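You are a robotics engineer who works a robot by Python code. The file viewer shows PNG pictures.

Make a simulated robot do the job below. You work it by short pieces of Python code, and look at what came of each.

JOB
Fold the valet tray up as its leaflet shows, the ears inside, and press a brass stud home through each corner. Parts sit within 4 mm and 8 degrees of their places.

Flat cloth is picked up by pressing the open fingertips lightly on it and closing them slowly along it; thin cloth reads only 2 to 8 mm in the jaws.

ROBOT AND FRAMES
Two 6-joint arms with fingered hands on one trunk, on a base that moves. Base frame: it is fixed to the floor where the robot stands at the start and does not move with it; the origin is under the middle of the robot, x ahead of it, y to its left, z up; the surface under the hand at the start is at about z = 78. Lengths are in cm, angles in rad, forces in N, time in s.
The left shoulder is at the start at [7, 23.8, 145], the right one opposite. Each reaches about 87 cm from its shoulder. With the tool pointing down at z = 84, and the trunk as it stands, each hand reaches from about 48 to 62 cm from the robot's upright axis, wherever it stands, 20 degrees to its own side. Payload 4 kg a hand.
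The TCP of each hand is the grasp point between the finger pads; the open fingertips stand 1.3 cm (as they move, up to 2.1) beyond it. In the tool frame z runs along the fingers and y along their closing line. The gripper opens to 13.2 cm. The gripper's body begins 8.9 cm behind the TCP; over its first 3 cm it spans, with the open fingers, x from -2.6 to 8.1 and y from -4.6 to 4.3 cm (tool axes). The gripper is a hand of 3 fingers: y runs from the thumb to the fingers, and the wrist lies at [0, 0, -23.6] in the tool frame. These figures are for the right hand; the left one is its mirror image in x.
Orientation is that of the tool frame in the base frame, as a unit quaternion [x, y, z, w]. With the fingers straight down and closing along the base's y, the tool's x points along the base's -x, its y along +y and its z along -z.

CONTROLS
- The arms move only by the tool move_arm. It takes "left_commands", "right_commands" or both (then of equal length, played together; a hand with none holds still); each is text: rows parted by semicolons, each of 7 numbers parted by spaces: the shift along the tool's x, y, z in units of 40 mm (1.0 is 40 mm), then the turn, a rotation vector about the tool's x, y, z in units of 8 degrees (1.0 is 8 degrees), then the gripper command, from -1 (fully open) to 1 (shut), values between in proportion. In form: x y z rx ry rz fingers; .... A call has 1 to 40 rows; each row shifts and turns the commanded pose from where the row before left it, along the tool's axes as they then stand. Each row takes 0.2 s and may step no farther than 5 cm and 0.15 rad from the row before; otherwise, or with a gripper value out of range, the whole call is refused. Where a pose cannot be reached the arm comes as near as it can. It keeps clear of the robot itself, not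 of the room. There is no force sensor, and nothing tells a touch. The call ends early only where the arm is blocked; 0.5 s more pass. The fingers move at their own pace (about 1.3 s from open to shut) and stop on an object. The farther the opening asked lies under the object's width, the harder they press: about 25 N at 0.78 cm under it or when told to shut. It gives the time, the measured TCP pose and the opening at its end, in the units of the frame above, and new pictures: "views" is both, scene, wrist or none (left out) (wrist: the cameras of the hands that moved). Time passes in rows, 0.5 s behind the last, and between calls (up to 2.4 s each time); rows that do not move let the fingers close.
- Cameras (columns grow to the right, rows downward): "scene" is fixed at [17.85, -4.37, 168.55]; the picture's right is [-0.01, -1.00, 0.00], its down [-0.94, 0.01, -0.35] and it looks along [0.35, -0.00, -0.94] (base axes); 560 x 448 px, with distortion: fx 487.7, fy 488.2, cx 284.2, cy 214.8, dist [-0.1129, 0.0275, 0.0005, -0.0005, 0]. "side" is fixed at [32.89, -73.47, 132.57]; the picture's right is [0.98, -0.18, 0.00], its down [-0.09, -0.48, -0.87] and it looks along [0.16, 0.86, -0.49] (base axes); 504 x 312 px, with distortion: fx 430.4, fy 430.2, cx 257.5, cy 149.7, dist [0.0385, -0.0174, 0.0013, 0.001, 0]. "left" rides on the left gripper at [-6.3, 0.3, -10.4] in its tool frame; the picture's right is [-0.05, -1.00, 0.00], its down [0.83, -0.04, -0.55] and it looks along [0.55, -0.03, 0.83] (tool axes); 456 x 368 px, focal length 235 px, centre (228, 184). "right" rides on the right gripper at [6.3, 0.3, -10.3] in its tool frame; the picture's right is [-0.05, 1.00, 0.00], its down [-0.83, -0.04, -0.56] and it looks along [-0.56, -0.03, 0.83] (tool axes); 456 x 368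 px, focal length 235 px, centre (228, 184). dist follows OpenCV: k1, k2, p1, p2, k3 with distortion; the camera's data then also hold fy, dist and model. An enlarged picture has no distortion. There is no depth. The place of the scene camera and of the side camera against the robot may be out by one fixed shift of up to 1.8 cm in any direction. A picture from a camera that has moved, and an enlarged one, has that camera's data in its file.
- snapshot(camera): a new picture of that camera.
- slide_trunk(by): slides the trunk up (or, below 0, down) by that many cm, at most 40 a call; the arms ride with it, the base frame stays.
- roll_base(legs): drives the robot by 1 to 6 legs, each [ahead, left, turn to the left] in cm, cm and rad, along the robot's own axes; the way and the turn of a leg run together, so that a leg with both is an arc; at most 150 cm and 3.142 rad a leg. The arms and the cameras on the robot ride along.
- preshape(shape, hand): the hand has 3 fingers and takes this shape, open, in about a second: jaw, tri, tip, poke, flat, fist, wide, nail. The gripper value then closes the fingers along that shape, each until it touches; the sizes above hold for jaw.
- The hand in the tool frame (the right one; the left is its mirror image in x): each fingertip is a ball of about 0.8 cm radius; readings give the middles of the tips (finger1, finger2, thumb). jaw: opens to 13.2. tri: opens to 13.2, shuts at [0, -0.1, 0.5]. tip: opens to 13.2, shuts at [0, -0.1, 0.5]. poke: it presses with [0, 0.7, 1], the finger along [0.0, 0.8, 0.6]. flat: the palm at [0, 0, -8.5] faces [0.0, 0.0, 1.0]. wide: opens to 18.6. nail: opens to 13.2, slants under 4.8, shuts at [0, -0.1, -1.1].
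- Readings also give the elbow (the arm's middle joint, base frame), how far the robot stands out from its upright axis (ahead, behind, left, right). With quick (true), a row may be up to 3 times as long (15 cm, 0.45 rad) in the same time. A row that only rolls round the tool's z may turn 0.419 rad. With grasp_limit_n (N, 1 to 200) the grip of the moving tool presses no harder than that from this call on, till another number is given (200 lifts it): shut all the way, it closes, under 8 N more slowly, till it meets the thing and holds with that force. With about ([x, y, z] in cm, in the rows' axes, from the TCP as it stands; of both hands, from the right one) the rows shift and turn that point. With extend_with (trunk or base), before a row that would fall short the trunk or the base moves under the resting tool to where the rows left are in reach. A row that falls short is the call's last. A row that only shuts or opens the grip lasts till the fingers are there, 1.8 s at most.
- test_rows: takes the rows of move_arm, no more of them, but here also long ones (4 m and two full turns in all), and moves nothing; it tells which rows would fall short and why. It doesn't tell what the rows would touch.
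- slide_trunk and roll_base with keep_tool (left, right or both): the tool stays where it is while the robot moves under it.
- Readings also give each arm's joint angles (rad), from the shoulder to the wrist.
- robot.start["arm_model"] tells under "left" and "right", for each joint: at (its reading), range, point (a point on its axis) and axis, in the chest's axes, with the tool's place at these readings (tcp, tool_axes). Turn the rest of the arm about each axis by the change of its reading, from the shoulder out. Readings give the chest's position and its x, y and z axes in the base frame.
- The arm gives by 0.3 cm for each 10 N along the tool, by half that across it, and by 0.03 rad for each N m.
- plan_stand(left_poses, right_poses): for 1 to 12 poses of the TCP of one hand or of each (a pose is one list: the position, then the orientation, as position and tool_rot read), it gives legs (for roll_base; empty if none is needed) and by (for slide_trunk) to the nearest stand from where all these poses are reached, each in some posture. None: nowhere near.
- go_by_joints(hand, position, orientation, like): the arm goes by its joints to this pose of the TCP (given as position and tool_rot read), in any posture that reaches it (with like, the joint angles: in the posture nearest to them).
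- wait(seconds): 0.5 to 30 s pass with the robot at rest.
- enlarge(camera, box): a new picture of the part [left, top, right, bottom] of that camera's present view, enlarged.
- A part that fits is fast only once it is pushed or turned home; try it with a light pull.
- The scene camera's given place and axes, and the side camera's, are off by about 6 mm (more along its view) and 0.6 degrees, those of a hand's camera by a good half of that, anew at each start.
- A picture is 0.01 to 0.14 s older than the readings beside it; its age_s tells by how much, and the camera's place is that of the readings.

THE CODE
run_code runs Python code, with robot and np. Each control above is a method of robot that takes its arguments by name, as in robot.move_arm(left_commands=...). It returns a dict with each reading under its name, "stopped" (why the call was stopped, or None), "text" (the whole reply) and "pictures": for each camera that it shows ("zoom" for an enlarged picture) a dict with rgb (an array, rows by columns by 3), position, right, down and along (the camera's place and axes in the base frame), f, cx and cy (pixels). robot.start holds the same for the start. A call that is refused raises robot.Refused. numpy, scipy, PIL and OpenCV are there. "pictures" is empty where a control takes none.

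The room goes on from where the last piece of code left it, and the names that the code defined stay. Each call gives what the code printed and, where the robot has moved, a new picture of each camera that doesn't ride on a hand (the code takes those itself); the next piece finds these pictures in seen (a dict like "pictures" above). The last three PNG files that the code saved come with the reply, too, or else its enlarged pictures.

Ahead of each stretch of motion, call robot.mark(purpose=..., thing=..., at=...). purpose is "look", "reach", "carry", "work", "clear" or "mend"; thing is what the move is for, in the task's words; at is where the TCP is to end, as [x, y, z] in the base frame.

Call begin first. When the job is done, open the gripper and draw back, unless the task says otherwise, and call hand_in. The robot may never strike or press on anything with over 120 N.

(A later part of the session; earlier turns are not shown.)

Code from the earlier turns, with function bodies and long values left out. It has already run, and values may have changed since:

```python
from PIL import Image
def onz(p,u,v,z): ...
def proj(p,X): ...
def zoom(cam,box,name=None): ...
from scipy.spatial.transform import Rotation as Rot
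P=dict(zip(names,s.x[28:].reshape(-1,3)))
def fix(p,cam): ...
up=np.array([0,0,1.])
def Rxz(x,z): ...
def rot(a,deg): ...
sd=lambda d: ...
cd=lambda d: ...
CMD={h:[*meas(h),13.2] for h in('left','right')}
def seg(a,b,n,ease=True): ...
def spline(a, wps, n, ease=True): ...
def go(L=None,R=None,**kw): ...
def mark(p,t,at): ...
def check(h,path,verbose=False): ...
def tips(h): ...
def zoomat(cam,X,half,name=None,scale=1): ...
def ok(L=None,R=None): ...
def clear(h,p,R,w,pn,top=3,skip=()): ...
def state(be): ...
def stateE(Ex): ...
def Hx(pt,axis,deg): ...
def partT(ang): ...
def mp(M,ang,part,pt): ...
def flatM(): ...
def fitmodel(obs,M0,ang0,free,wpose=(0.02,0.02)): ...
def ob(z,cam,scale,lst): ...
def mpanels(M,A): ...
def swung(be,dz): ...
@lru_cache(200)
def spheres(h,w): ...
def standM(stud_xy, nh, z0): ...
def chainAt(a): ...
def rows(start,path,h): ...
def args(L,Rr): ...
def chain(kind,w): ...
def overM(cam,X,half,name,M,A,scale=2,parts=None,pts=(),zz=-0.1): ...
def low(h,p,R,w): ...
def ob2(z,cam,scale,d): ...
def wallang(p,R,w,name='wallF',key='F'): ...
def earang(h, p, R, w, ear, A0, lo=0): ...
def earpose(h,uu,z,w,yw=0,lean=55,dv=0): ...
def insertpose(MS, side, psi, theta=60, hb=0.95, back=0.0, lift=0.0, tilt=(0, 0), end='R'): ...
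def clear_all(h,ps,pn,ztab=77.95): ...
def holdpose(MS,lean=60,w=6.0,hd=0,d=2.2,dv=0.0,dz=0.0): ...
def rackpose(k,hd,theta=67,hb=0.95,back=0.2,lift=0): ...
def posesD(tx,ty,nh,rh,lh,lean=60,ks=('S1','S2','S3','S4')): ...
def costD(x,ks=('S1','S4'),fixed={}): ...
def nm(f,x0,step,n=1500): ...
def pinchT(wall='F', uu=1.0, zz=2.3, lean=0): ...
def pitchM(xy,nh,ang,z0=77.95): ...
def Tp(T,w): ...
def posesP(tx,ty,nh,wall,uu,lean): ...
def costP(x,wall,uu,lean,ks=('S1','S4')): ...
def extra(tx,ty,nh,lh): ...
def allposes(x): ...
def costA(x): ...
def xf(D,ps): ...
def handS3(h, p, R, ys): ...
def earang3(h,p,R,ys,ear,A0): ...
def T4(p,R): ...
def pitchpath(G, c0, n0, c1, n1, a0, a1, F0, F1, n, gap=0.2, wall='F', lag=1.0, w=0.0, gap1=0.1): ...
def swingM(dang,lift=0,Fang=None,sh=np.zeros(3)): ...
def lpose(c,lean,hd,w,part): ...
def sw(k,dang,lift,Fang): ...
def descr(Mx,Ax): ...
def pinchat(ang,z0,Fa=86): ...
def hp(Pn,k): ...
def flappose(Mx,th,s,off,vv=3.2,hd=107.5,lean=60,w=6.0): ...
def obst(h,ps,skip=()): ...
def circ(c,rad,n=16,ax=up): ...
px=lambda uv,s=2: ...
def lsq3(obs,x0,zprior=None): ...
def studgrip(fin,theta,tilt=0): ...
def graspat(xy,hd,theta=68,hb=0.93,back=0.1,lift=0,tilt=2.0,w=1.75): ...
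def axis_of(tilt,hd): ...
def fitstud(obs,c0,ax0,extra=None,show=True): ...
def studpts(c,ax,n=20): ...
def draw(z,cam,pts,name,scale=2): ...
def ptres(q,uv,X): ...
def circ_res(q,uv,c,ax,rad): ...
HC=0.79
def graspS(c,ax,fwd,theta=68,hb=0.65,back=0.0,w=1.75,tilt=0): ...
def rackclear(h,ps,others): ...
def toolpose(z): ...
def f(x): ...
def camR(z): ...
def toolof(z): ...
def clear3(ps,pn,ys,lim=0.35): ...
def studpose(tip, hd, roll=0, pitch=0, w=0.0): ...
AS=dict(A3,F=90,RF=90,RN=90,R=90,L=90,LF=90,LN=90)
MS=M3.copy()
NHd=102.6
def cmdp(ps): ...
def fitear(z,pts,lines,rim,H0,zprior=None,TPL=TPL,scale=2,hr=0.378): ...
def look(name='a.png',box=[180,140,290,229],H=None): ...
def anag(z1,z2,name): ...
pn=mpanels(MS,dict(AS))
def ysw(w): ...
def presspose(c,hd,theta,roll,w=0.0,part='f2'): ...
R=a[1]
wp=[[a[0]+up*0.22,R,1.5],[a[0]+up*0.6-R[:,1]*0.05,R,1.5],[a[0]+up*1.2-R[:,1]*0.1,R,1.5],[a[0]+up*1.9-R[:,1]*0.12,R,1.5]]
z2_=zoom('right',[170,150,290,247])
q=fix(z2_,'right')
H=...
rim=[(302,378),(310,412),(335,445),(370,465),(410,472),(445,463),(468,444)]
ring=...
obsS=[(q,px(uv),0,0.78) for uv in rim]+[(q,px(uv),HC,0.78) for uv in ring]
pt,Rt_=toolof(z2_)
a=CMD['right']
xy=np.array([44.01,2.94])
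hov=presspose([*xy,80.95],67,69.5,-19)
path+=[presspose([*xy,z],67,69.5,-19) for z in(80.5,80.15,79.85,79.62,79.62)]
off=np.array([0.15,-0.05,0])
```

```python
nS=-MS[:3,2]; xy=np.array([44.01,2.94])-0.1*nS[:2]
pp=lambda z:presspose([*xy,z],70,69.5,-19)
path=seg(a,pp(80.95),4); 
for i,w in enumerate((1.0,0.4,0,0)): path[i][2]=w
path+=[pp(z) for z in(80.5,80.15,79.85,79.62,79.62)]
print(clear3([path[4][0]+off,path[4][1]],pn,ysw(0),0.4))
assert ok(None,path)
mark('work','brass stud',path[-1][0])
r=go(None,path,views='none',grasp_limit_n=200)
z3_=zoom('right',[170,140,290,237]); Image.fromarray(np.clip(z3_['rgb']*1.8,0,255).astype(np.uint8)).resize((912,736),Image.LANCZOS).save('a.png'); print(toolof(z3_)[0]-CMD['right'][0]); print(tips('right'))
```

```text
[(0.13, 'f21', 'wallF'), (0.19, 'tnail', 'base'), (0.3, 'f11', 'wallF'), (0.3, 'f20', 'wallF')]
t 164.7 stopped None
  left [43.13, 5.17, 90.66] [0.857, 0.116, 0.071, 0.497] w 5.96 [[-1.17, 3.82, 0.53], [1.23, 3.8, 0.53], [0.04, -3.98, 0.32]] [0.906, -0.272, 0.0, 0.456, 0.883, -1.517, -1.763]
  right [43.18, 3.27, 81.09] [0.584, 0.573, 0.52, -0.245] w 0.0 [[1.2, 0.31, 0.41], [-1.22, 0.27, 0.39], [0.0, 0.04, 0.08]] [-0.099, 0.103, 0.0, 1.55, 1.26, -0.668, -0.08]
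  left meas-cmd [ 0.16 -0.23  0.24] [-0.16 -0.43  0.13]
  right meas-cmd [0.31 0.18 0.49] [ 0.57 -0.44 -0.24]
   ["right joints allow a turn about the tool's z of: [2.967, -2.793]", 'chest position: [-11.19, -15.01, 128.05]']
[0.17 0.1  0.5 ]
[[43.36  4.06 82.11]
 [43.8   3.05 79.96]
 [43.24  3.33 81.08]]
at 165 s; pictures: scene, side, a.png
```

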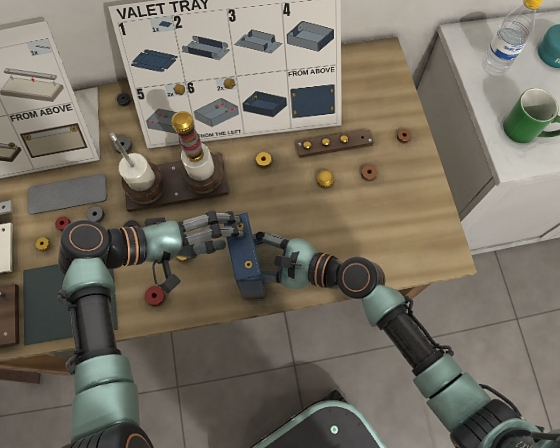

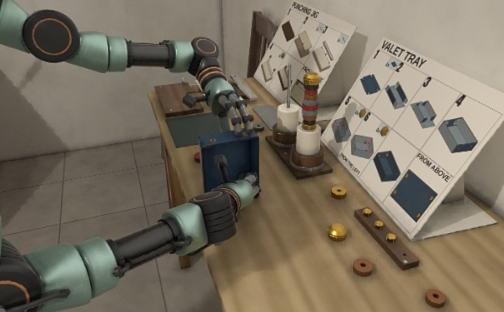

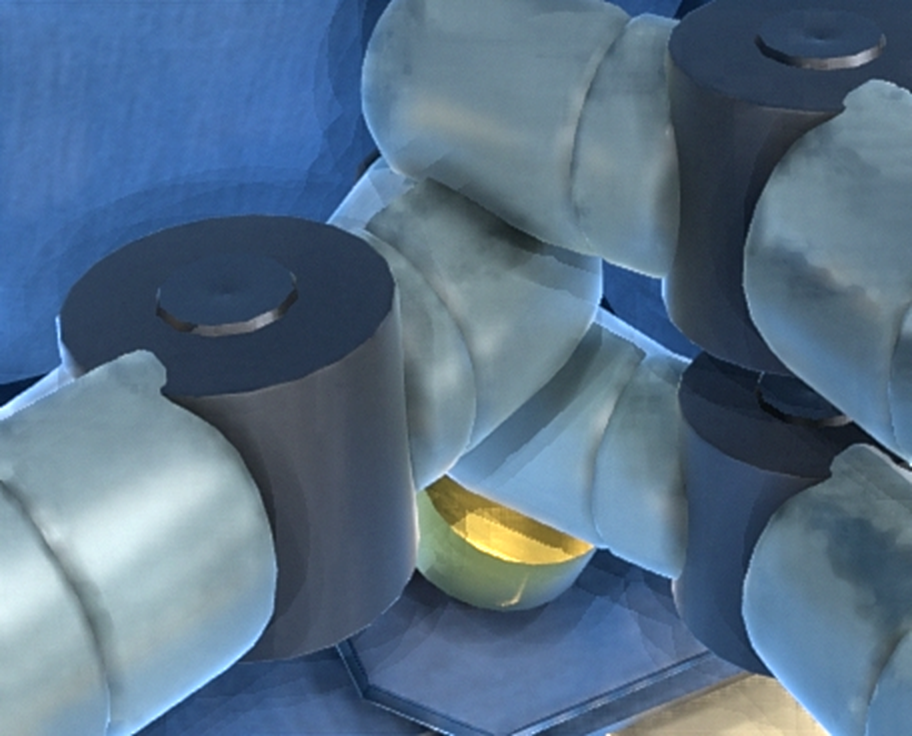

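```python
a=CMD['right']; R=a[1]; fw=np.array([cd(70),sd(70),0])
wp=[[a[0]+up*0.5,R,0],[a[0]+up*1.2-nS*0.1,R,0],[a[0]+up*1.7-nS*0.7-R[:,1]*0.1,R,0.3],[a[0]+up*1.9-nS*1.4-R[:,1]*0.4,R,1.6]]
for ps in wp: print(clear3([ps[0]+off,ps[1]],pn,ysw(ps[2]),0.3)[:3])
assert ok(None,wp)
mark('clear','brass stud',wp[-1][0])
r=go(None,wp,views='none')
c_=proj(fix(robot.snapshot(camera='right')['pictures']['right'],'right'),[44.17,2.85,78.8])[0]; print(c_)
z4_=zoom('right',[c_[0]-50,c_[1]-40,c_[0]+50,c_[1]+41]); Image.fromarray(np.clip(z4_['rgb']*1.8,0,255).astype(np.uint8)).resize((912,736),Image.LANCZOS).save('a.png'); print(toolof(z4_)[0]-CMD['right'][0])
```

```text
[(0.13, 'f21', 'wallF'), (0.19, 'tnail', 'base'), (0.3, 'f11', 'wallF')]
[(0.16, 'f21', 'wallF'), (0.29, 'tnail', 'base'), (0.3, 'f11', 'wallF')]
[(0.29, 'f11', 'wallF')]
[]
t 168.9 stopped None
  left [43.18, 5.19, 90.62] [0.856, 0.117, 0.07, 0.498] w 5.97 [[-1.17, 3.82, 0.53], [1.23, 3.8, 0.53], [0.04, -3.98, 0.32]] [0.904, -0.272, 0.0, 0.461, 0.883, -1.52, -1.761]
  right [42.96, 1.88, 82.26] [0.587, 0.576, 0.514, -0.244] w 1.25 [[1.22, 1.36, 0.48], [-1.25, 1.33, 0.46], [0.04, -1.48, 0.45]] [-0.136, 0.143, 0.0, 1.628, 1.234, -0.681, 0.002]
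  left meas-cmd [ 0.21 -0.21  0.2 ] [-0.34 -0.29  0.18]
  right meas-cmd [ 0.16  0.07 -0.11] [-0.16 -0.01 -0.13]
   ["right joints allow a turn about the tool's z of: [2.967, -2.967]", 'chest position: [-11.1, -14.84, 127.99]']
[229.22 194.44]
[ 0.08 -0.08 -0.04]
at 169 s; pictures: scene, side, a.png
```

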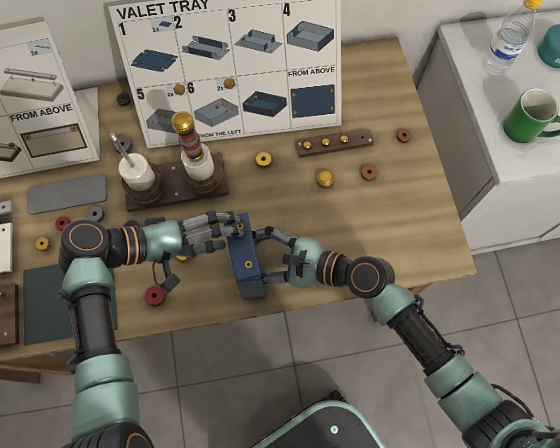

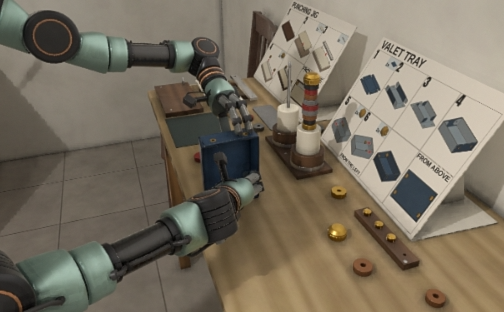

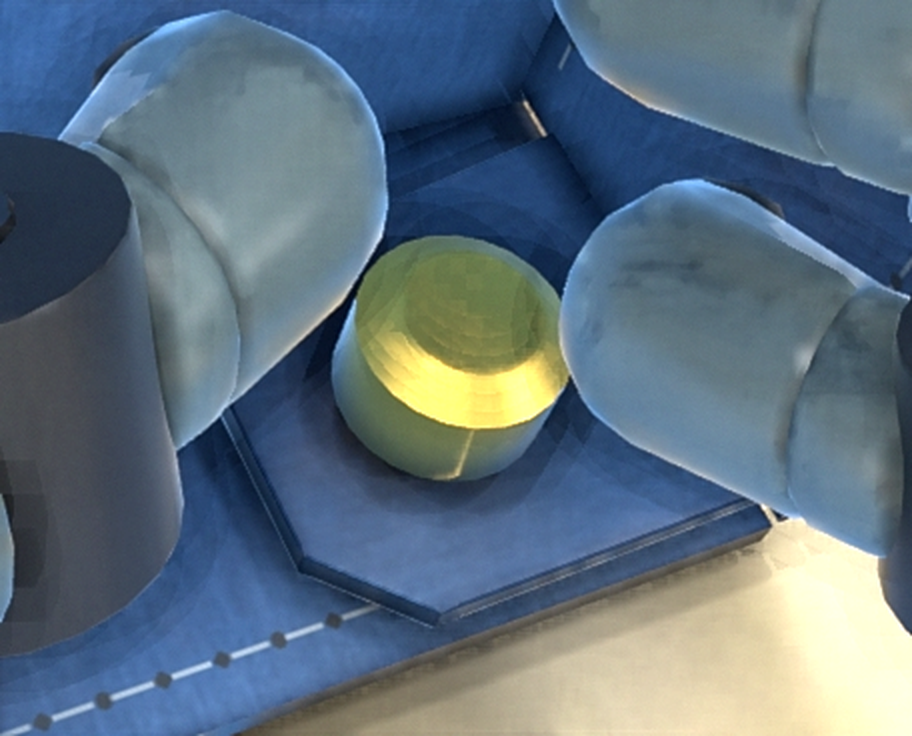

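```python
q=fix(z4_,'right')
H4=fitear(z4_,dict(A=(306,558),B=(439,612)),[(('B','Rt'),(740,500)),(('A','C'),(236,415))],[],np.array([44.15,2.8,78.42]),zprior=(78.45,5))
rim=[(333,380),(343,418),(372,455),(410,475),(450,479),(490,472),(520,455)]
ring=[(356,320),(367,362),(398,402),(440,424),(485,429),(530,417),(560,390),(560,300),(530,265),(490,242),(440,236),(395,246),(365,275)]
obsS=[(q,px(uv),0,0.78) for uv in rim]+[(q,px(uv),HC,0.78) for uv in ring]
for dz in(0,0.15):
    c,ax=fitstud(obsS,H4+up*0.2,up.astype(float),extra=lambda c,ax:[(c[2]-H4[2]-dz)*5]); print(dz,c-H4)
z=zoomat('side',mp(MS,AS,'L',(10.03,-3.4,0)),22,'a.png',2)
z=zoom('scene',[135,75,345,150]); Image.fromarray(z['rgb']).resize((z['rgb'].shape[1]*2,z['rgb'].shape[0]*2),Image.LANCZOS).save('b.png')
z=zoom('side',[315,95,420,160]); Image.fromarray(z['rgb']).resize((z['rgb'].shape[1]*2,z['rgb'].shape[0]*2),Image.LANCZOS).save('c.png')
```

```text
hole [44.14  2.85 78.45  0.4 ] res [-0.01 -0.01  0.01  0.01  0.   -0.01  0.   -0.  ]
stud [44.12  2.93 78.45] tilt 2.7 hd -123.2 rms 0.008 max 0.014
0 [-0.02  0.09  0.  ]
stud [44.06  2.85 78.6 ] tilt 2.1 hd -119.3 rms 0.009 max 0.023
0.15 [-0.08 -0.    0.15]
at 169 s; pictures: a.png, b.png, c.png
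```

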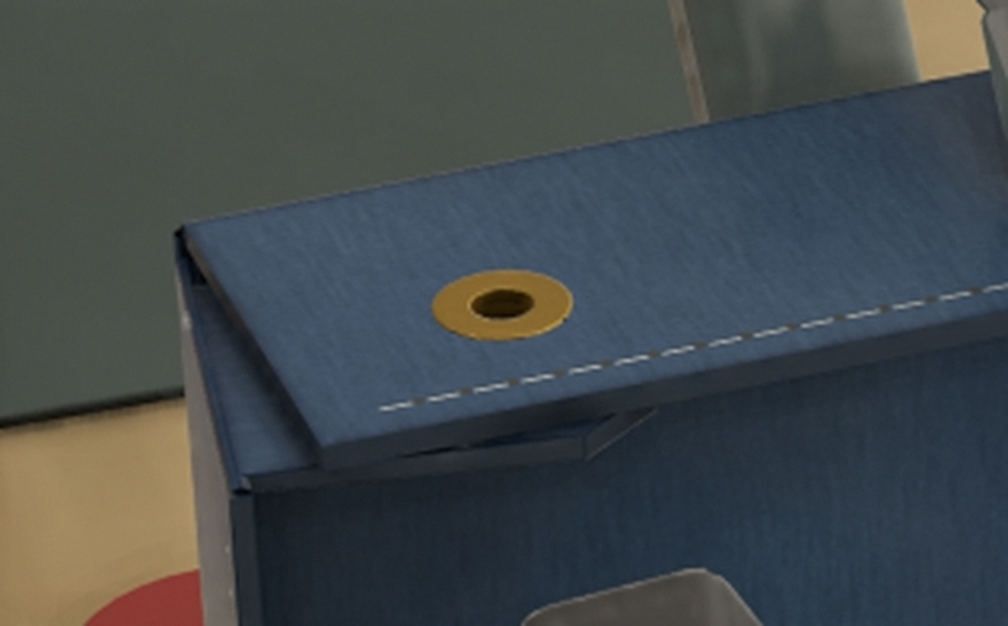

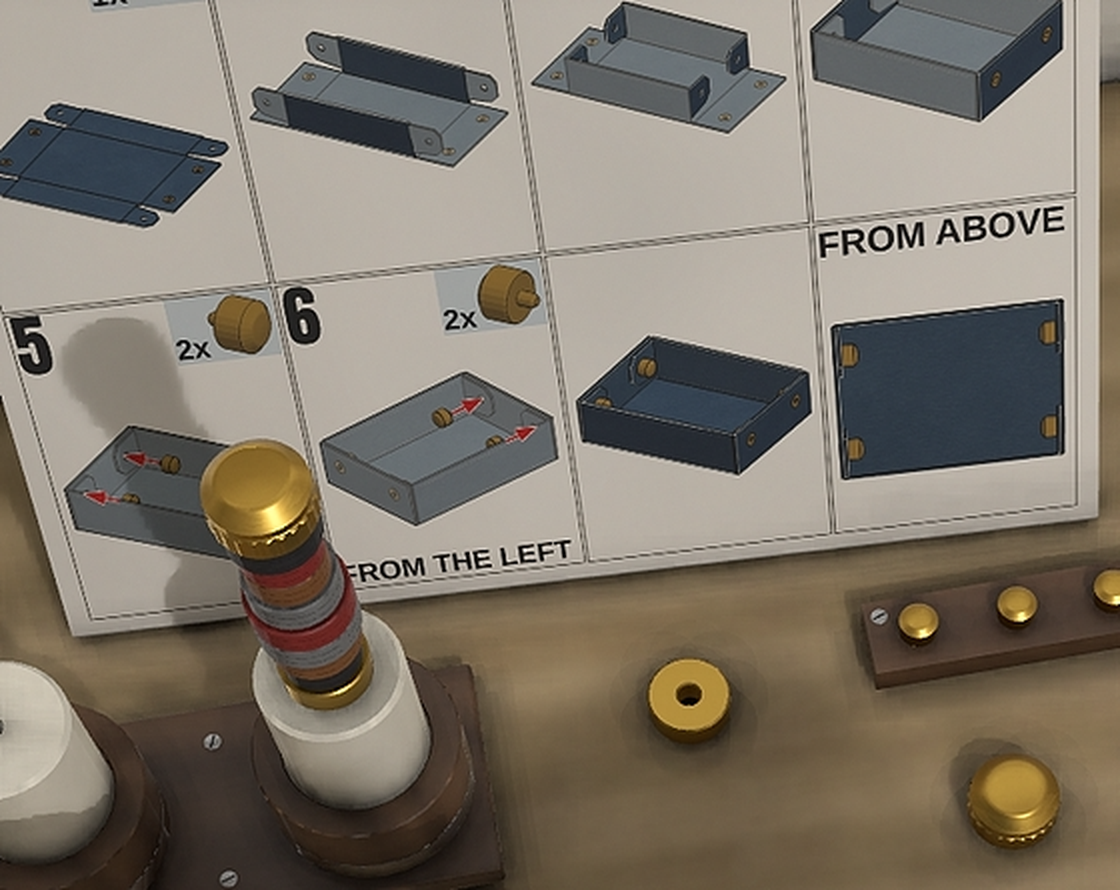

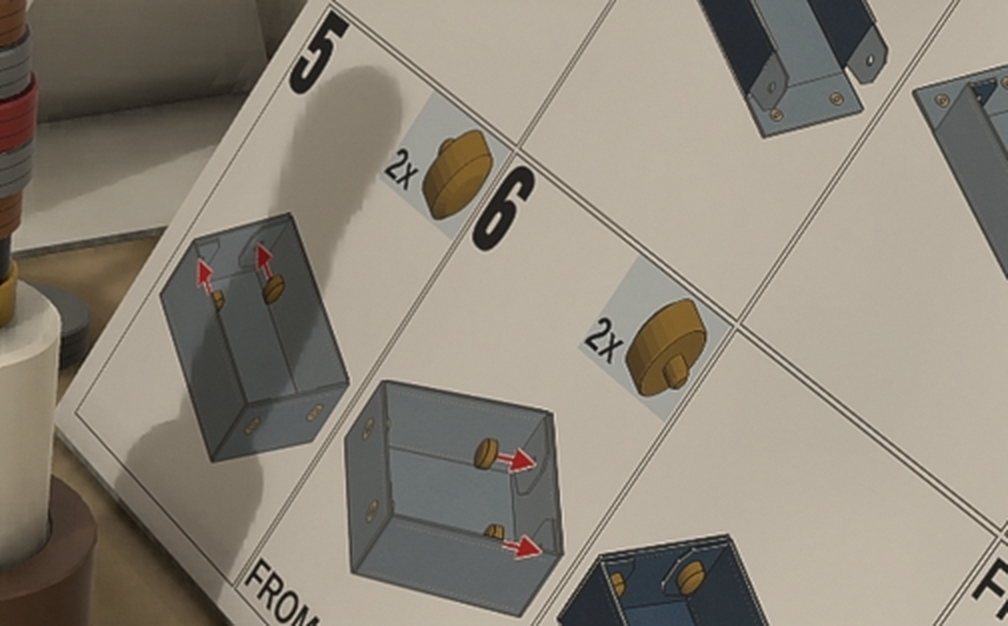

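```python
RINS=wp0R=Rot.from_quat([0.627, 0.531, 0.54, -0.184]).as_matrix()
a=CMD['right']; fw=np.array([cd(59),sd(59),0]); p0=np.array([43.34,2.5,80.2])+fw*0.12-RINS[:,1]*0.08*np.array([1,1,0])
path=seg(a,[p0+up*1.3,RINS,1.5],3)+[[p0+up*z,RINS,1.5] for z in(0.7,0.25,0.05)]
for ps in path: print(clear3([ps[0]+off,ps[1]],pn,ysw(ps[2]),0.2)[:3])
assert ok(None,path)
mark('reach','brass stud',path[-1][0])
r=go(None,path+[[path[-1][0],RINS,0.0]],views='none',grasp_limit_n=5)
z5_=zoom('right',[180,145,280,226]); Image.fromarray(np.clip(z5_['rgb']*1.8,0,255).astype(np.uint8)).resize((912,736),Image.LANCZOS).save('a.png'); print(toolof(z5_)[0]-CMD['right'][0],tips('right'))
```

```text
[]
[(0.08, 'f10', 'wallF'), (0.12, 'f11', 'wallF'), (0.2, 'f20', 'wallF')]
[(-0.03, 'f10', 'wallF'), (-0.01, 'f11', 'wallF'), (0.06, 'f20', 'wallF')]
[(-0.03, 'f10', 'wallF'), (-0.01, 'f11', 'wallF'), (0.06, 'f20', 'wallF')]
[(-0.03, 'f10', 'wallF'), (-0.0, 'f11', 'wallF'), (0.06, 'f20', 'wallF')]
[(-0.03, 'f10', 'wallF'), (-0.0, 'f11', 'wallF'), (0.02, 'tnail', 'earRF')]
t 171.2 stopped None
  left [43.18, 5.19, 90.63] [0.856, 0.117, 0.07, 0.498] w 5.98 [[-1.17, 3.82, 0.53], [1.23, 3.8, 0.53], [0.04, -3.98, 0.32]] [0.904, -0.272, 0.0, 0.459, 0.883, -1.518, -1.763]
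  right [43.51, 2.49, 80.06] [0.628, 0.53, 0.54, -0.185] w 0.67 [[1.13, 0.8, 0.5], [-1.23, 1.52, 0.6], [0.04, -1.38, 0.49]] [-0.161, 0.024, 0.0, 1.585, 1.105, -0.492, 0.003]
  left meas-cmd [ 0.21 -0.21  0.21] [-0.34 -0.29  0.18]
  right meas-cmd [ 0.18 -0.14 -0.19] [ 0.11  0.14 -0.07]
   ["right joints allow a turn about the tool's z of: [2.967, -2.967]", 'chest position: [-11.12, -14.84, 127.99]']
[ 0.09 -0.22 -0.1 ] [[44.28  3.12 81.14]
 [45.29  1.84 79.29]
 [42.55  3.41 79.46]]
at 171 s; pictures: scene, side, a.png
```

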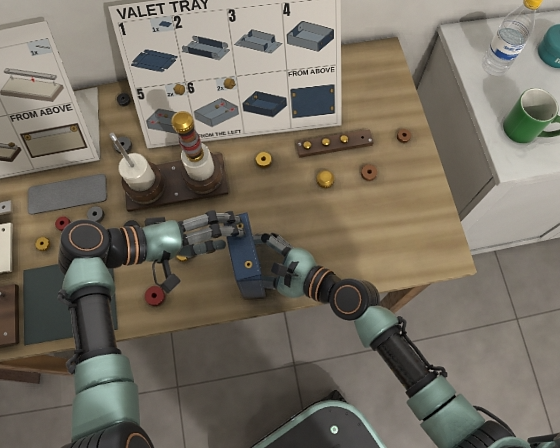

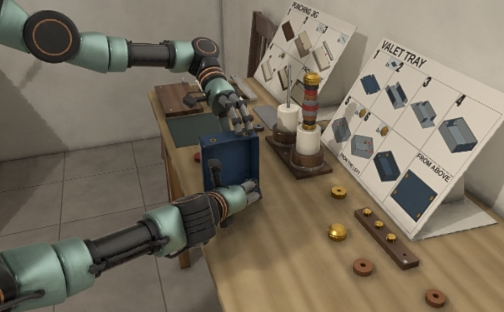

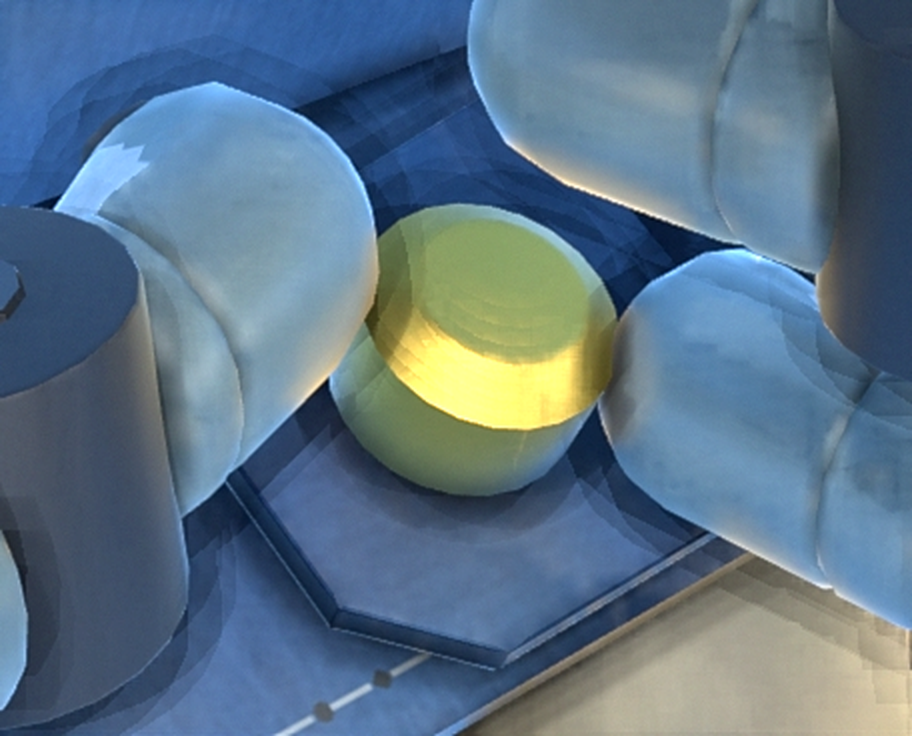

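```python
a=CMD['right']
mark('work','brass stud',a[0]+up*0.4)
r=go(None,[[a[0]+up*0.2,a[1],0.0],[a[0]+up*0.4,a[1],0.0]],views='none')
z6_=zoom('right',[180,145,280,226]); Image.fromarray(np.clip(z6_['rgb']*1.8,0,255).astype(np.uint8)).resize((912,736),Image.LANCZOS).save('a.png'); print(toolof(z6_)[0]-CMD['right'][0],tips('right')); anag(z5_,z6_,'b.png')
```

```text
t 172.1 stopped None
  left [43.19, 5.19, 90.63] [0.856, 0.117, 0.07, 0.498] w 5.98 [[-1.17, 3.82, 0.53], [1.23, 3.8, 0.53], [0.04, -3.98, 0.32]] [0.904, -0.272, 0.0, 0.461, 0.883, -1.52, -1.763]
  right [43.55, 2.53, 80.61] [0.628, 0.53, 0.54, -0.185] w 0.33 [[1.1, 0.45, 0.44], [-1.17, 1.25, 0.49], [-0.1, -0.91, 0.41]] [-0.164, 0.026, 0.0, 1.606, 1.08, -0.499, 0.035]
  left meas-cmd [ 0.22 -0.21  0.21] [-0.34 -0.29  0.18]
  right meas-cmd [ 0.22 -0.1  -0.04] [ 0.11  0.14 -0.07]
   ["right joints allow a turn about the tool's z of: [2.967, -2.967]", 'chest position: [-11.11, -14.83, 127.99]']
[ 0.04 -0.19 -0.03] [[43.99  3.23 81.57]
 [45.03  1.92 79.84]
 [42.98  3.15 80.07]]
at 172 s; pictures: scene, side, a.png, b.png
```

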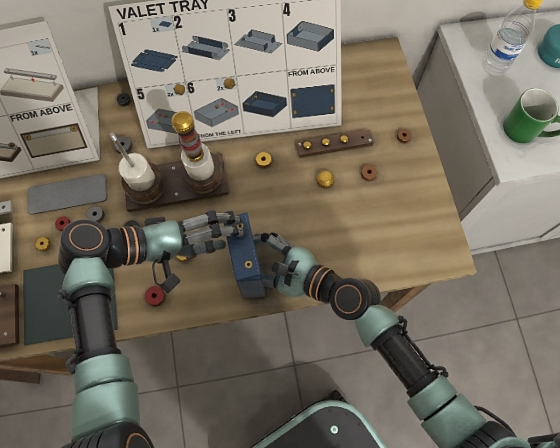

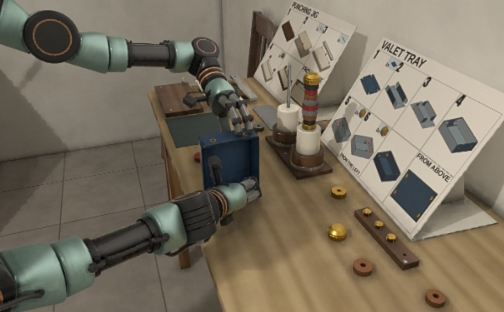

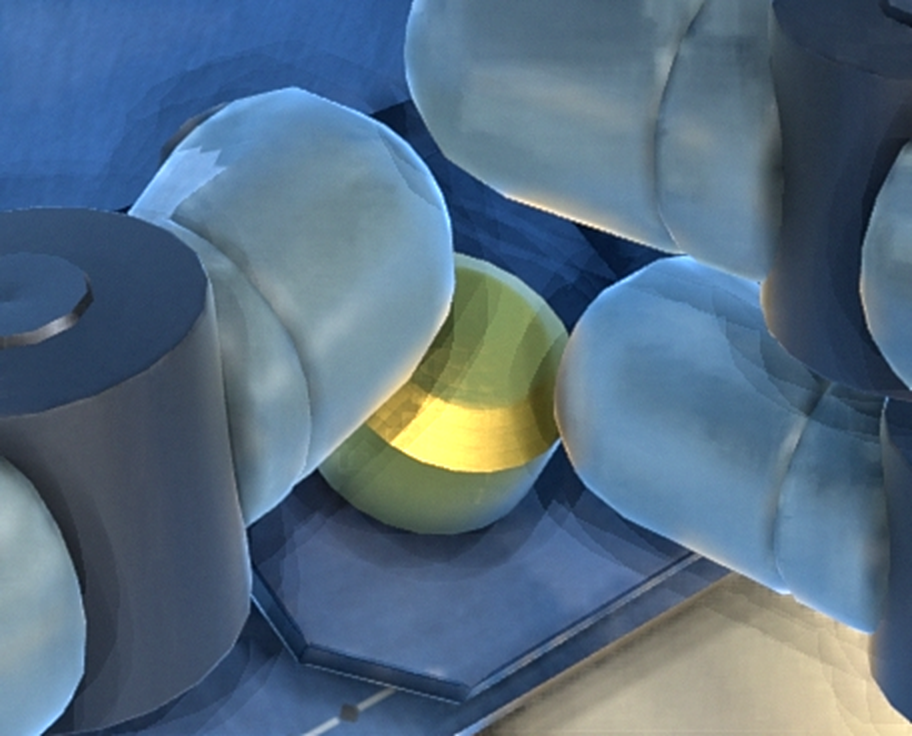

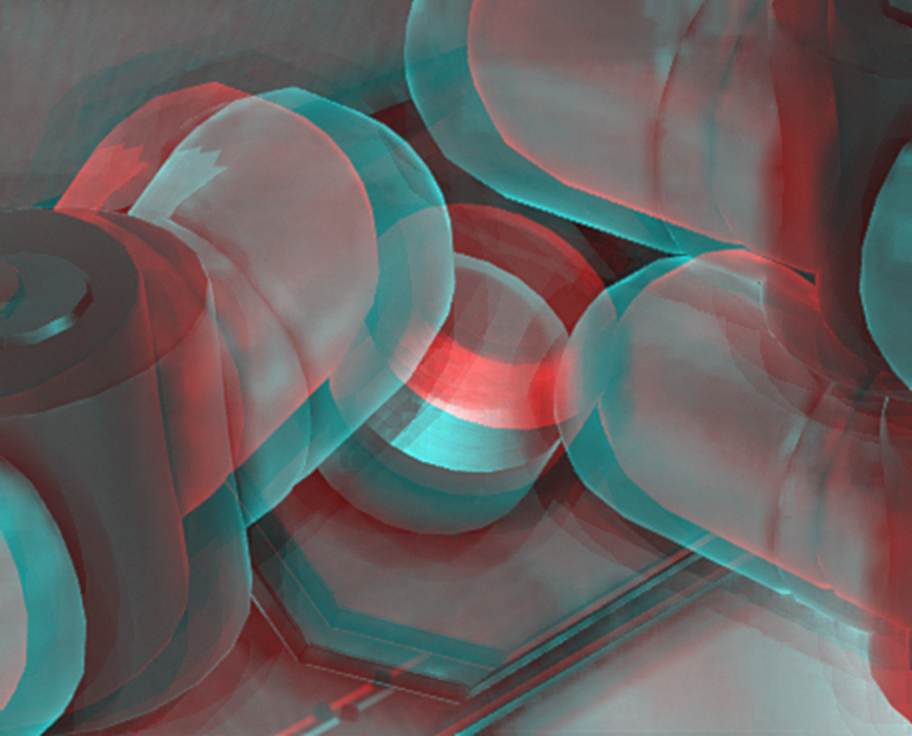

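```python
def tipsT(w):
    S,N=spheres('right',w); return {k:S[N.index(k),:3] for k in('f10tip','f20tip','t0tip') if k in N}
print(tipsT(11),tipsT(13))
vS=MS[:3,0].copy(); vS[2]=0; nS=-MS[:3,2]; nS[2]=0; C0=np.array([*MS[:2,3],0])
def TS(v,h,z): return C0+vS*v-nS*h+up*z   # tray-relative: v across, h out from the base, z height
def sqpose(vt,h,z,w,hd=NHd,theta=70):
    R=rot(up,hd)@Rxz(up,[sd(theta),0,-cd(theta)]); return [TS(vt,h,z)-R@np.array([0,-(w/2+0.93),0.42]),R,w]
a=CMD['right']
w1=[a[0]+up*0.7-nS*0.3-vS*0.1,a[1],1.4]
R2=presspose([0,0,0],72,70,-14)[1]; w2=[TS(2.2,4.6,81.9),R2,2.0]
pre=sqpose(-7.8,6.0,81.3,13.2)
w3=[TS(0.8,6.6,81.9),presspose([0,0,0],90,70,-6)[1],9.0]
path=[w1]+seg(w1,w2,3,False)+spline(w2,[w3,pre],6)
for i,w in zip(range(1,10),(1.4,1.4,2.0,4.0,6.5,9,11.5,13.2,13.2)): path[i][2]=w
for ps in path: print(ps[0],ps[2],clear('right',*ps,pn,2))
print(ok(None,path)); check('right',path)
```

```text
{'f10tip': array([1.2 , 6.33, 0.5 ]), 'f20tip': array([-1.2 ,  6.33,  0.5 ]), 't0tip': array([ 0.  , -6.43,  0.4 ])} {'f10tip': array([1.2 , 7.33, 0.5 ]), 'f20tip': array([-1.2 ,  7.33,  0.5 ]), 't0tip': array([ 0.  , -7.43,  0.4 ])}
[43.3   2.32 81.35] 1.4 [(0.24, 'f10', 'wallF'), (0.52, 'tnail', 'base')]
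[43.28  1.72 81.53] 1.4 [(0.38, 'f10', 'wallF'), (1.12, 'tnail', 'base')]
[43.25  1.13 81.72] 1.4 [(0.59, 'f10', 'wallF'), (1.45, 't2', 'wallN')]
[43.23  0.53 81.9 ] 2.0 [(0.61, 'f1nail', 'wallF'), (1.77, 't2', 'wallN')]
[43.1  -0.15 81.9 ] 4.0 [(0.28, 'f1nail', 'wallF'), (1.95, 'tnail', 'endR')]
[42.85 -1.02 81.9 ] 6.5 [(1.34, 'f1nail', 'wallF'), (1.66, 'tnail', 'earRN')]
[42.47 -1.65 81.9 ] 9 [(1.23, 'tnail', 'wallN'), (1.79, 'tnail', 'earRN')]
[42.03 -1.74 81.84] 11.5 [(0.32, 't0tip', 'wallN'), (1.99, 'f10tip', 'wallF')]
[41.56 -1.76 81.63] 13.2 [(1.05, 't0tip', 'wallN'), (1.7, 'f20tip', 'table')]
[41.21 -1.76 81.44] 13.2 [(1.28, 'f10tip', 'wallF'), (1.32, 'f20tip', 'table')]
True
right min margin 0.36 max step 0.13 [ 0.12  0.33  1.24  1.59 -1.28 -0.1 ]
at 172 s; pictures: scene, side
```

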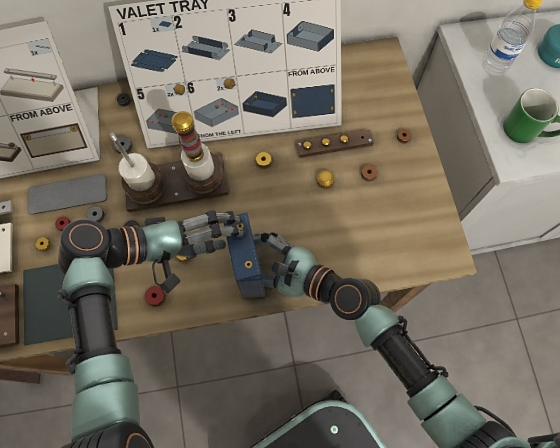

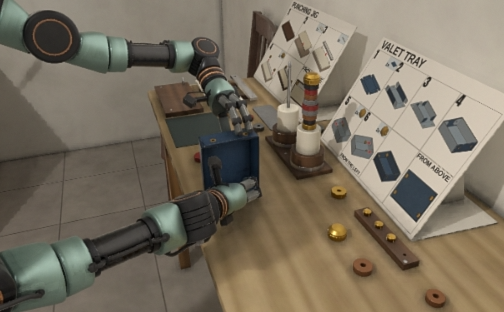

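```python
pre=sqpose(-7.8,6.5,81.3,13.2); w2=[TS(2.1,5.0,81.9),R2,2.0]; w3=[TS(0.7,7.2,81.9),presspose([0,0,0],90,70,-6)[1],9.0]
path=[w1]+seg(w1,w2,3,False)+spline(w2,[w3,pre],6)
for i,w in zip(range(1,10),(1.4,1.4,1.4,3.2,5.5,8,10.5,13.2,13.2)): path[i][2]=w
print([clear('right',*ps,pn,1)[0][0] for ps in path]); assert ok(None,path)
mark('reach','near wall of the valet tray',path[-1][0])
r=go(None,path,views='none')
s1=robot.snapshot(camera='right')['pictures']['right']; Image.fromarray(np.clip(s1['rgb']*1.5,0,255).astype(np.uint8)).resize((912,736),Image.LANCZOS).save('a.png'); print(toolof(s1)[0]-CMD['right'][0])
HN=mp(MS,AS,'R',(-10.03,-3.4,0.2)); c_=proj(fix(s1,'right'),HN)[0]
z1_=zoom('right',[c_[0]-55,c_[1]-44,c_[0]+55,c_[1]+45]); Image.fromarray(np.clip(z1_['rgb']*1.8,0,255).astype(np.uint8)).resize((912,736),Image.LANCZOS).save('b.png')
c_=proj(fix(s1,'right'),H4)[0]
z2_=zoom('right',[c_[0]-55,c_[1]-44,c_[0]+55,c_[1]+45]); Image.fromarray(np.clip(z2_['rgb']*1.8,0,255).astype(np.uint8)).resize((912,736),Image.LANCZOS).save('c.png')
```

```text
[0.24, 0.44, 0.72, 1.01, 0.87, 1.58, 1.82, 0.91, 1.54, 1.32]
t 174.7 stopped None
  left [43.2, 5.17, 90.63] [0.856, 0.116, 0.071, 0.498] w 5.97 [[-1.17, 3.82, 0.53], [1.23, 3.8, 0.53], [0.04, -3.98, 0.32]] [0.902, -0.272, 0.0, 0.464, 0.883, -1.52, -1.761]
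  right [41.61, -2.51, 81.42] [0.511, 0.641, 0.357, -0.448] w 12.96 [[1.23, 7.34, 0.49], [-1.22, 7.17, 0.5], [0.01, -7.43, 0.58]] [0.113, 0.34, 0.0, 1.25, 1.602, -1.279, -0.103]
  left meas-cmd [ 0.23 -0.23  0.21] [-0.32 -0.45  0.13]
  right meas-cmd [ 0.29 -0.26 -0.02] [-0.11 -0.01  0.28]
   ["right joints allow a turn about the tool's z of: [2.967, -2.793]", 'chest position: [-11.07, -14.86, 127.99]']
[ 0.16 -0.17 -0.06]
at 175 s; pictures: scene, side, a.png, b.png, c.png
```

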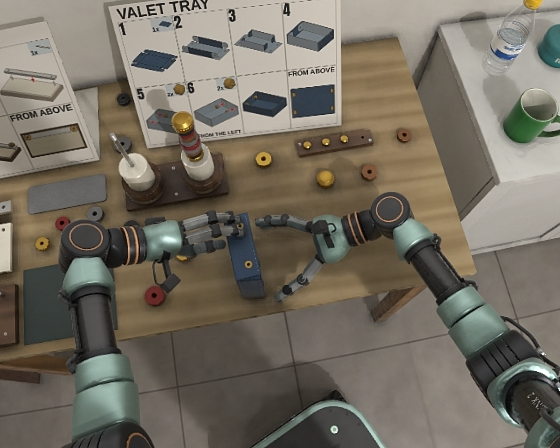

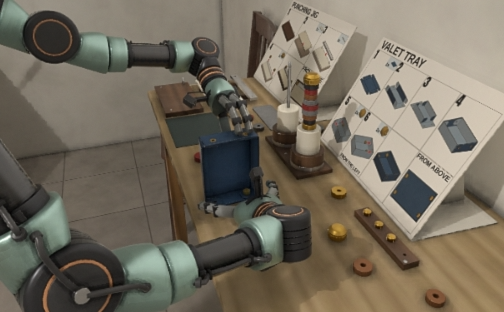

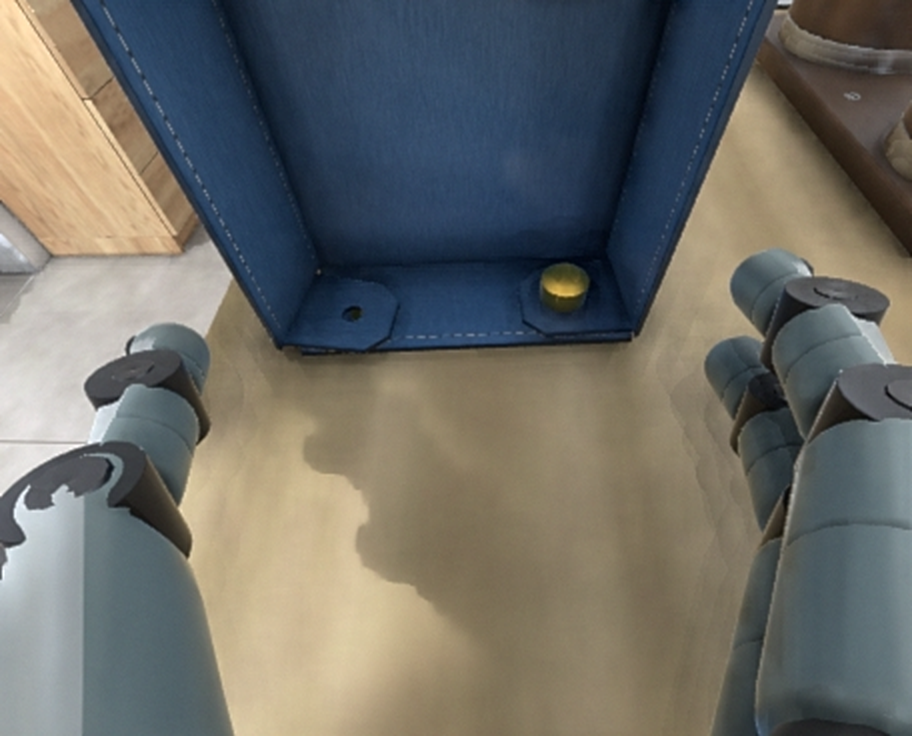

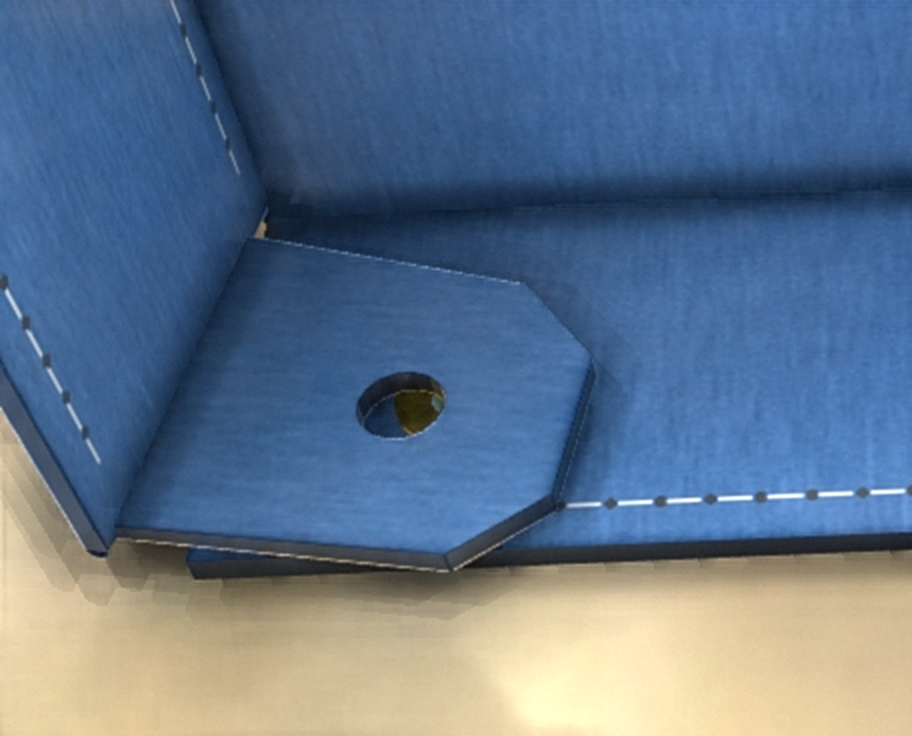

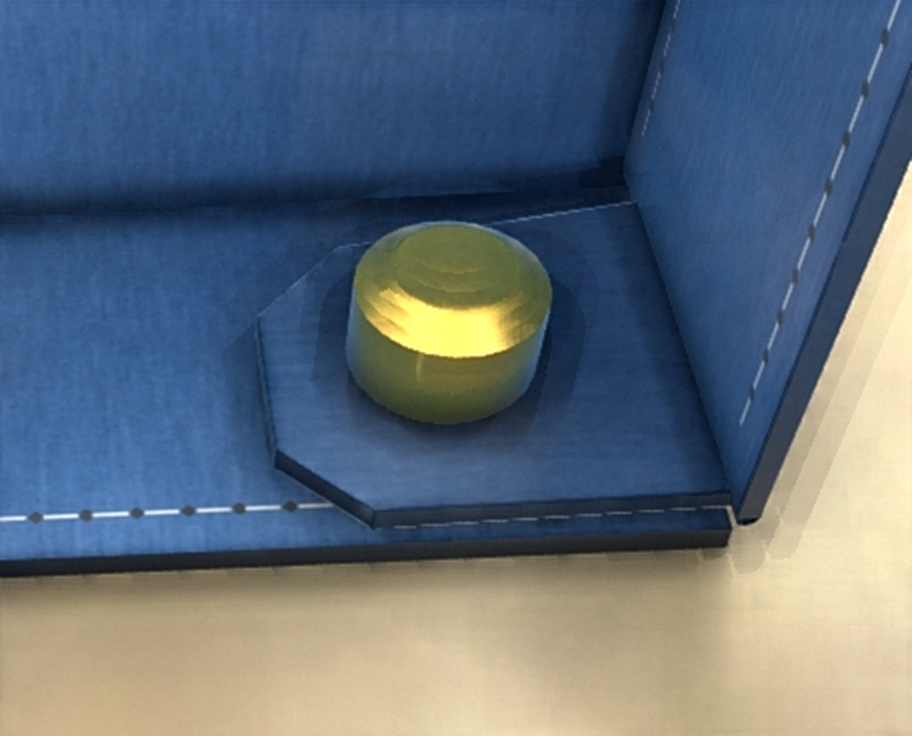

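```python
q1=fix(z1_,'right'); q2=fix(z2_,'right'); eo=toolof(z1_)[0]-CMD['right'][0]
def rel(X): d=X-C0; return np.array([d@vS,-d@nS,X[2]])
for nm_,q,uv,z in(('endN',q1,(188,556),78.22),('endF',q2,(727,530),78.22),('wallN',q1,(88,552),78.35),('wallF',q2,(757,520),78.35),('holeN',q1,(402,405),78.44),('earrootN',q1,(117,527),78.44),('earBN',q1,(446,555),78.44),('earrootF',q2,(729,491),78.44),('earBF',q2,(373,512),78.44),('earAF',q2,(277,451),78.44),('earAN',q1,(553,495),78.44),('stud',q2,(453,288),79.25)):
    X=onz(q,*px(uv),z); print(nm_,X,rel(X),'cmd frame',rel(X-eo*[1,1,0]))
```

```text
endN [35.56 -0.67 78.22] [-5.55  4.1  78.22] cmd frame [-5.67  3.9  78.22]
endF [46.33  1.62 78.22] [ 5.46  4.21 78.22] cmd frame [ 5.34  4.01 78.22]
wallN [34.8  -0.86 78.35] [-6.33  4.11 78.35] cmd frame [-6.45  3.91 78.35]
wallF [46.52  1.65 78.35] [ 5.66  4.23 78.35] cmd frame [ 5.54  4.03 78.35]
holeN [36.88  1.02 78.44] [-3.89  2.74 78.44] cmd frame [-4.01  2.54 78.44]
earrootN [34.99 -0.63 78.44] [-6.1   3.94 78.44] cmd frame [-6.21  3.74 78.44]
earBN [37.76 -0.47 78.44] [-3.35  4.39 78.44] cmd frame [-3.47  4.19 78.44]
earrootF [46.29  1.84 78.44] [ 5.47  3.99 78.44] cmd frame [ 5.35  3.79 78.44]
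earBF [43.56  1.18 78.44] [ 2.66  4.04 78.44] cmd frame [ 2.54  3.84 78.44]
earAF [42.73  1.7  78.44] [ 1.97  3.35 78.44] cmd frame [ 1.85  3.15 78.44]
earAN [38.44  0.26 78.44] [-2.54  3.81 78.44] cmd frame [-2.66  3.61 78.44]
stud [43.95  2.95 79.25] [ 3.43  2.4  79.25] cmd frame [ 3.31  2.2  79.25]
at 175 s; pictures: none, as the robot has not moved
```

```python
a=CMD['right']
b=sqpose(-7.72,3.3,81.1,13.2); c=sqpose(-6.75,3.3,81.1,11.5)
path=seg(a,b,4)+[[b[0]*(1-t)+c[0]*t,b[1],w] for t,w in((0.33,12.6),(0.66,12.0),(1,11.5))]
print([rel(ps[0]+ps[1]@[1.2,ps[2]/2+0.83,0.5]) for ps in path[3:]]); assert ok(None,path)
mark('work','near wall of the valet tray',path[-1][0])
r=go(None,path,views='none')
def lookhole(H,name,hw=45):
    s1=robot.snapshot(camera='right')['pictures']['right']; c_=proj(fix(s1,'right'),H)[0]
    z=zoom('right',[c_[0]-hw,c_[1]-hw*0.807,c_[0]+hw,c_[1]+hw*0.807]); Image.fromarray(np.clip(z['rgb']*1.8,0,255).astype(np.uint8)).resize((912,736),Image.LANCZOS).save(name); return z,s1
z1_,s1=lookhole(HN,'b.png',65); Image.fromarray(np.clip(s1['rgb']*1.5,0,255).astype(np.uint8)).resize((912,736),Image.LANCZOS).save('a.png'); print([rel(t) for t in tips('right')])
```

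```text
[array([ 7.24,  2.81, 82.2 ]), array([ 6.98,  2.81, 82.2 ]), array([ 6.72,  2.81, 82.2 ]), array([ 6.51,  2.81, 82.2 ])]
t 177.8 stopped None
  left [43.2, 5.18, 90.63] [0.856, 0.117, 0.07, 0.498] w 5.98 [[-1.17, 3.82, 0.53], [1.23, 3.8, 0.53], [0.04, -3.98, 0.32]] [0.902, -0.272, 0.0, 0.463, 0.883, -1.52, -1.761]
  right [40.96, 1.03, 81.02] [0.512, 0.64, 0.358, -0.447] w 11.62 [[1.15, 6.32, 0.57], [-1.22, 6.26, 0.67], [0.0, -6.45, 0.61]] [0.147, 0.264, 0.0, 1.23, 1.52, -1.265, -0.087]
  left meas-cmd [ 0.23 -0.22  0.21] [-0.34 -0.29  0.18]
  right meas-cmd [ 0.14  0.11 -0.22] [-0.1  -0.05  0.06]
   ["right joints allow a turn about the tool's z of: [2.967, -2.793]", 'chest position: [-11.08, -14.84, 127.99]']
[array([ 6.41,  2.68, 81.91]), array([ 6.35,  3.4 , 79.65]), array([-6.36,  3.05, 80.81])]
at 178 s; pictures: scene, side, b.png, a.png
```

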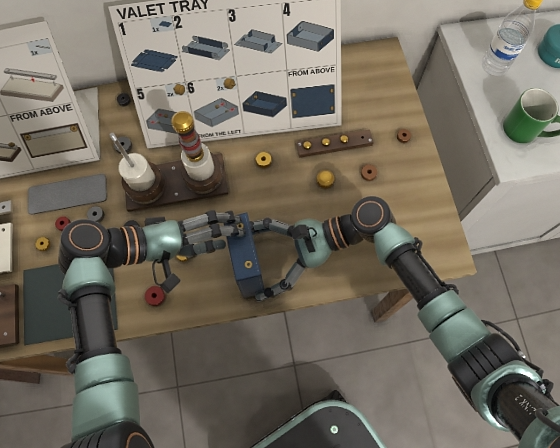

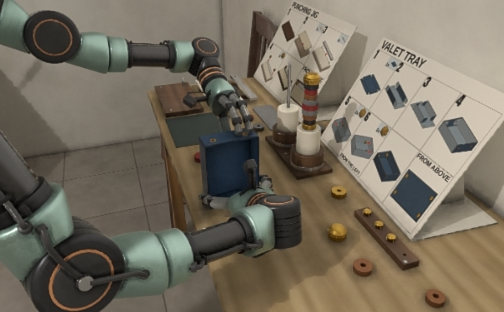

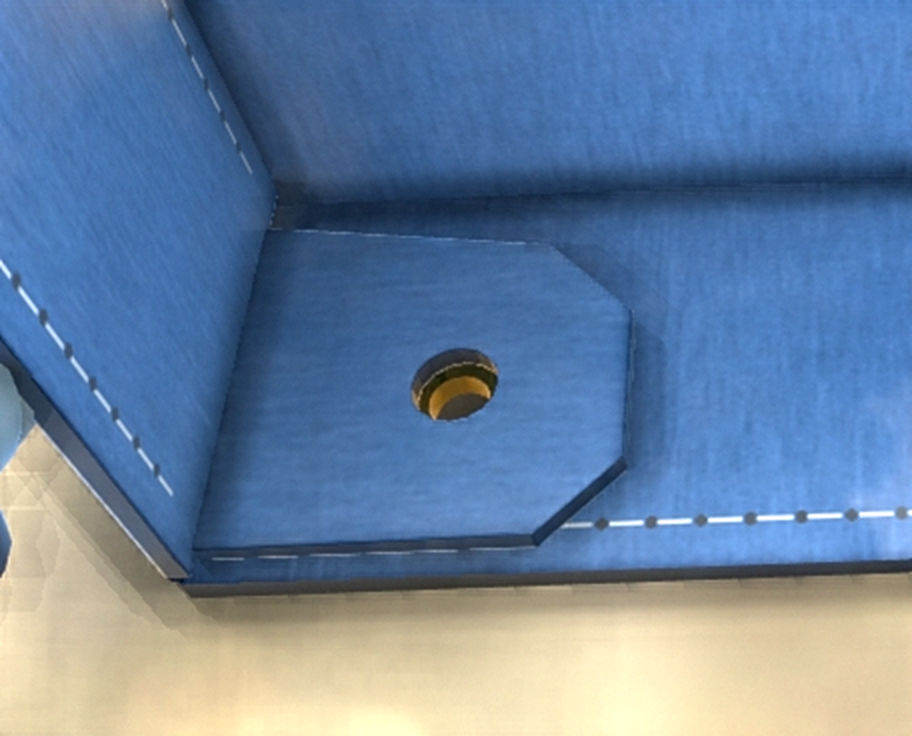

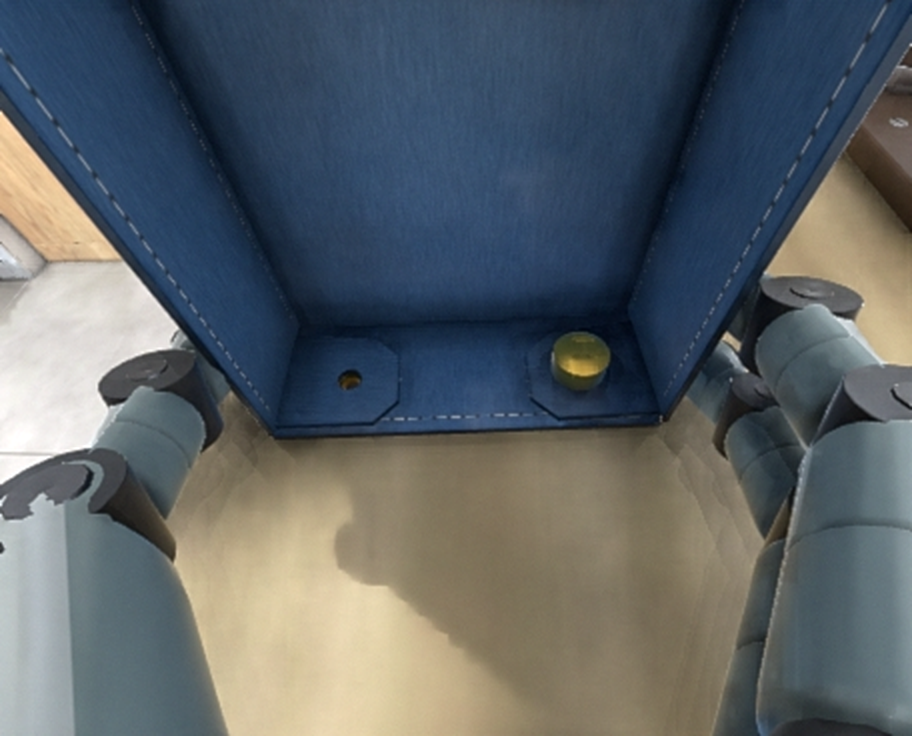

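```python
a=CMD['right']
path=[[a[0]-vS*0.05,a[1],12.2],[a[0]-vS*0.1-nS*0.1,a[1],12.9]]+seg([a[0]-vS*0.1-nS*0.1,a[1],12.9],[a[0]-nS*3.8+up*0.8,a[1],12.9],3)
assert ok(None,path)
mark('clear','near wall of the valet tray',path[-1][0])
r=go(None,path,views='none')
z1_,s1=lookhole(HN,'b.png',45); zN0=z1_
print(P['S3'],P['S2'],P['S1'])
z=zoomat('scene',P['S2'],35,'a.png',1.6)
```

```text
t 180.2 stopped None
  left [43.21, 5.17, 90.63] [0.856, 0.116, 0.071, 0.498] w 5.98 [[-1.17, 3.82, 0.53], [1.23, 3.8, 0.53], [0.04, -3.98, 0.32]] [0.902, -0.272, 0.0, 0.463, 0.883, -1.52, -1.761]
  right [41.84, -2.7, 82.02] [0.513, 0.64, 0.358, -0.446] w 13.03 [[1.22, 7.29, 0.6], [-1.19, 7.25, 0.57], [-0.07, -7.29, 0.5]] [0.106, 0.354, 0.0, 1.274, 1.607, -1.279, -0.082]
  left meas-cmd [ 0.24 -0.23  0.21] [-0.32 -0.45  0.13]
  right meas-cmd [ 0.19  0.09 -0.02] [-0.21 -0.09 -0.05]
   ["right joints allow a turn about the tool's z of: [2.967, -2.793]", 'chest position: [-11.06, -14.85, 127.99]']
[ 67.41 -17.77  80.31] [ 66.74 -13.76  80.32] [66.09 -9.8  80.31]
at 180 s; pictures: scene, side, b.png, a.png
```

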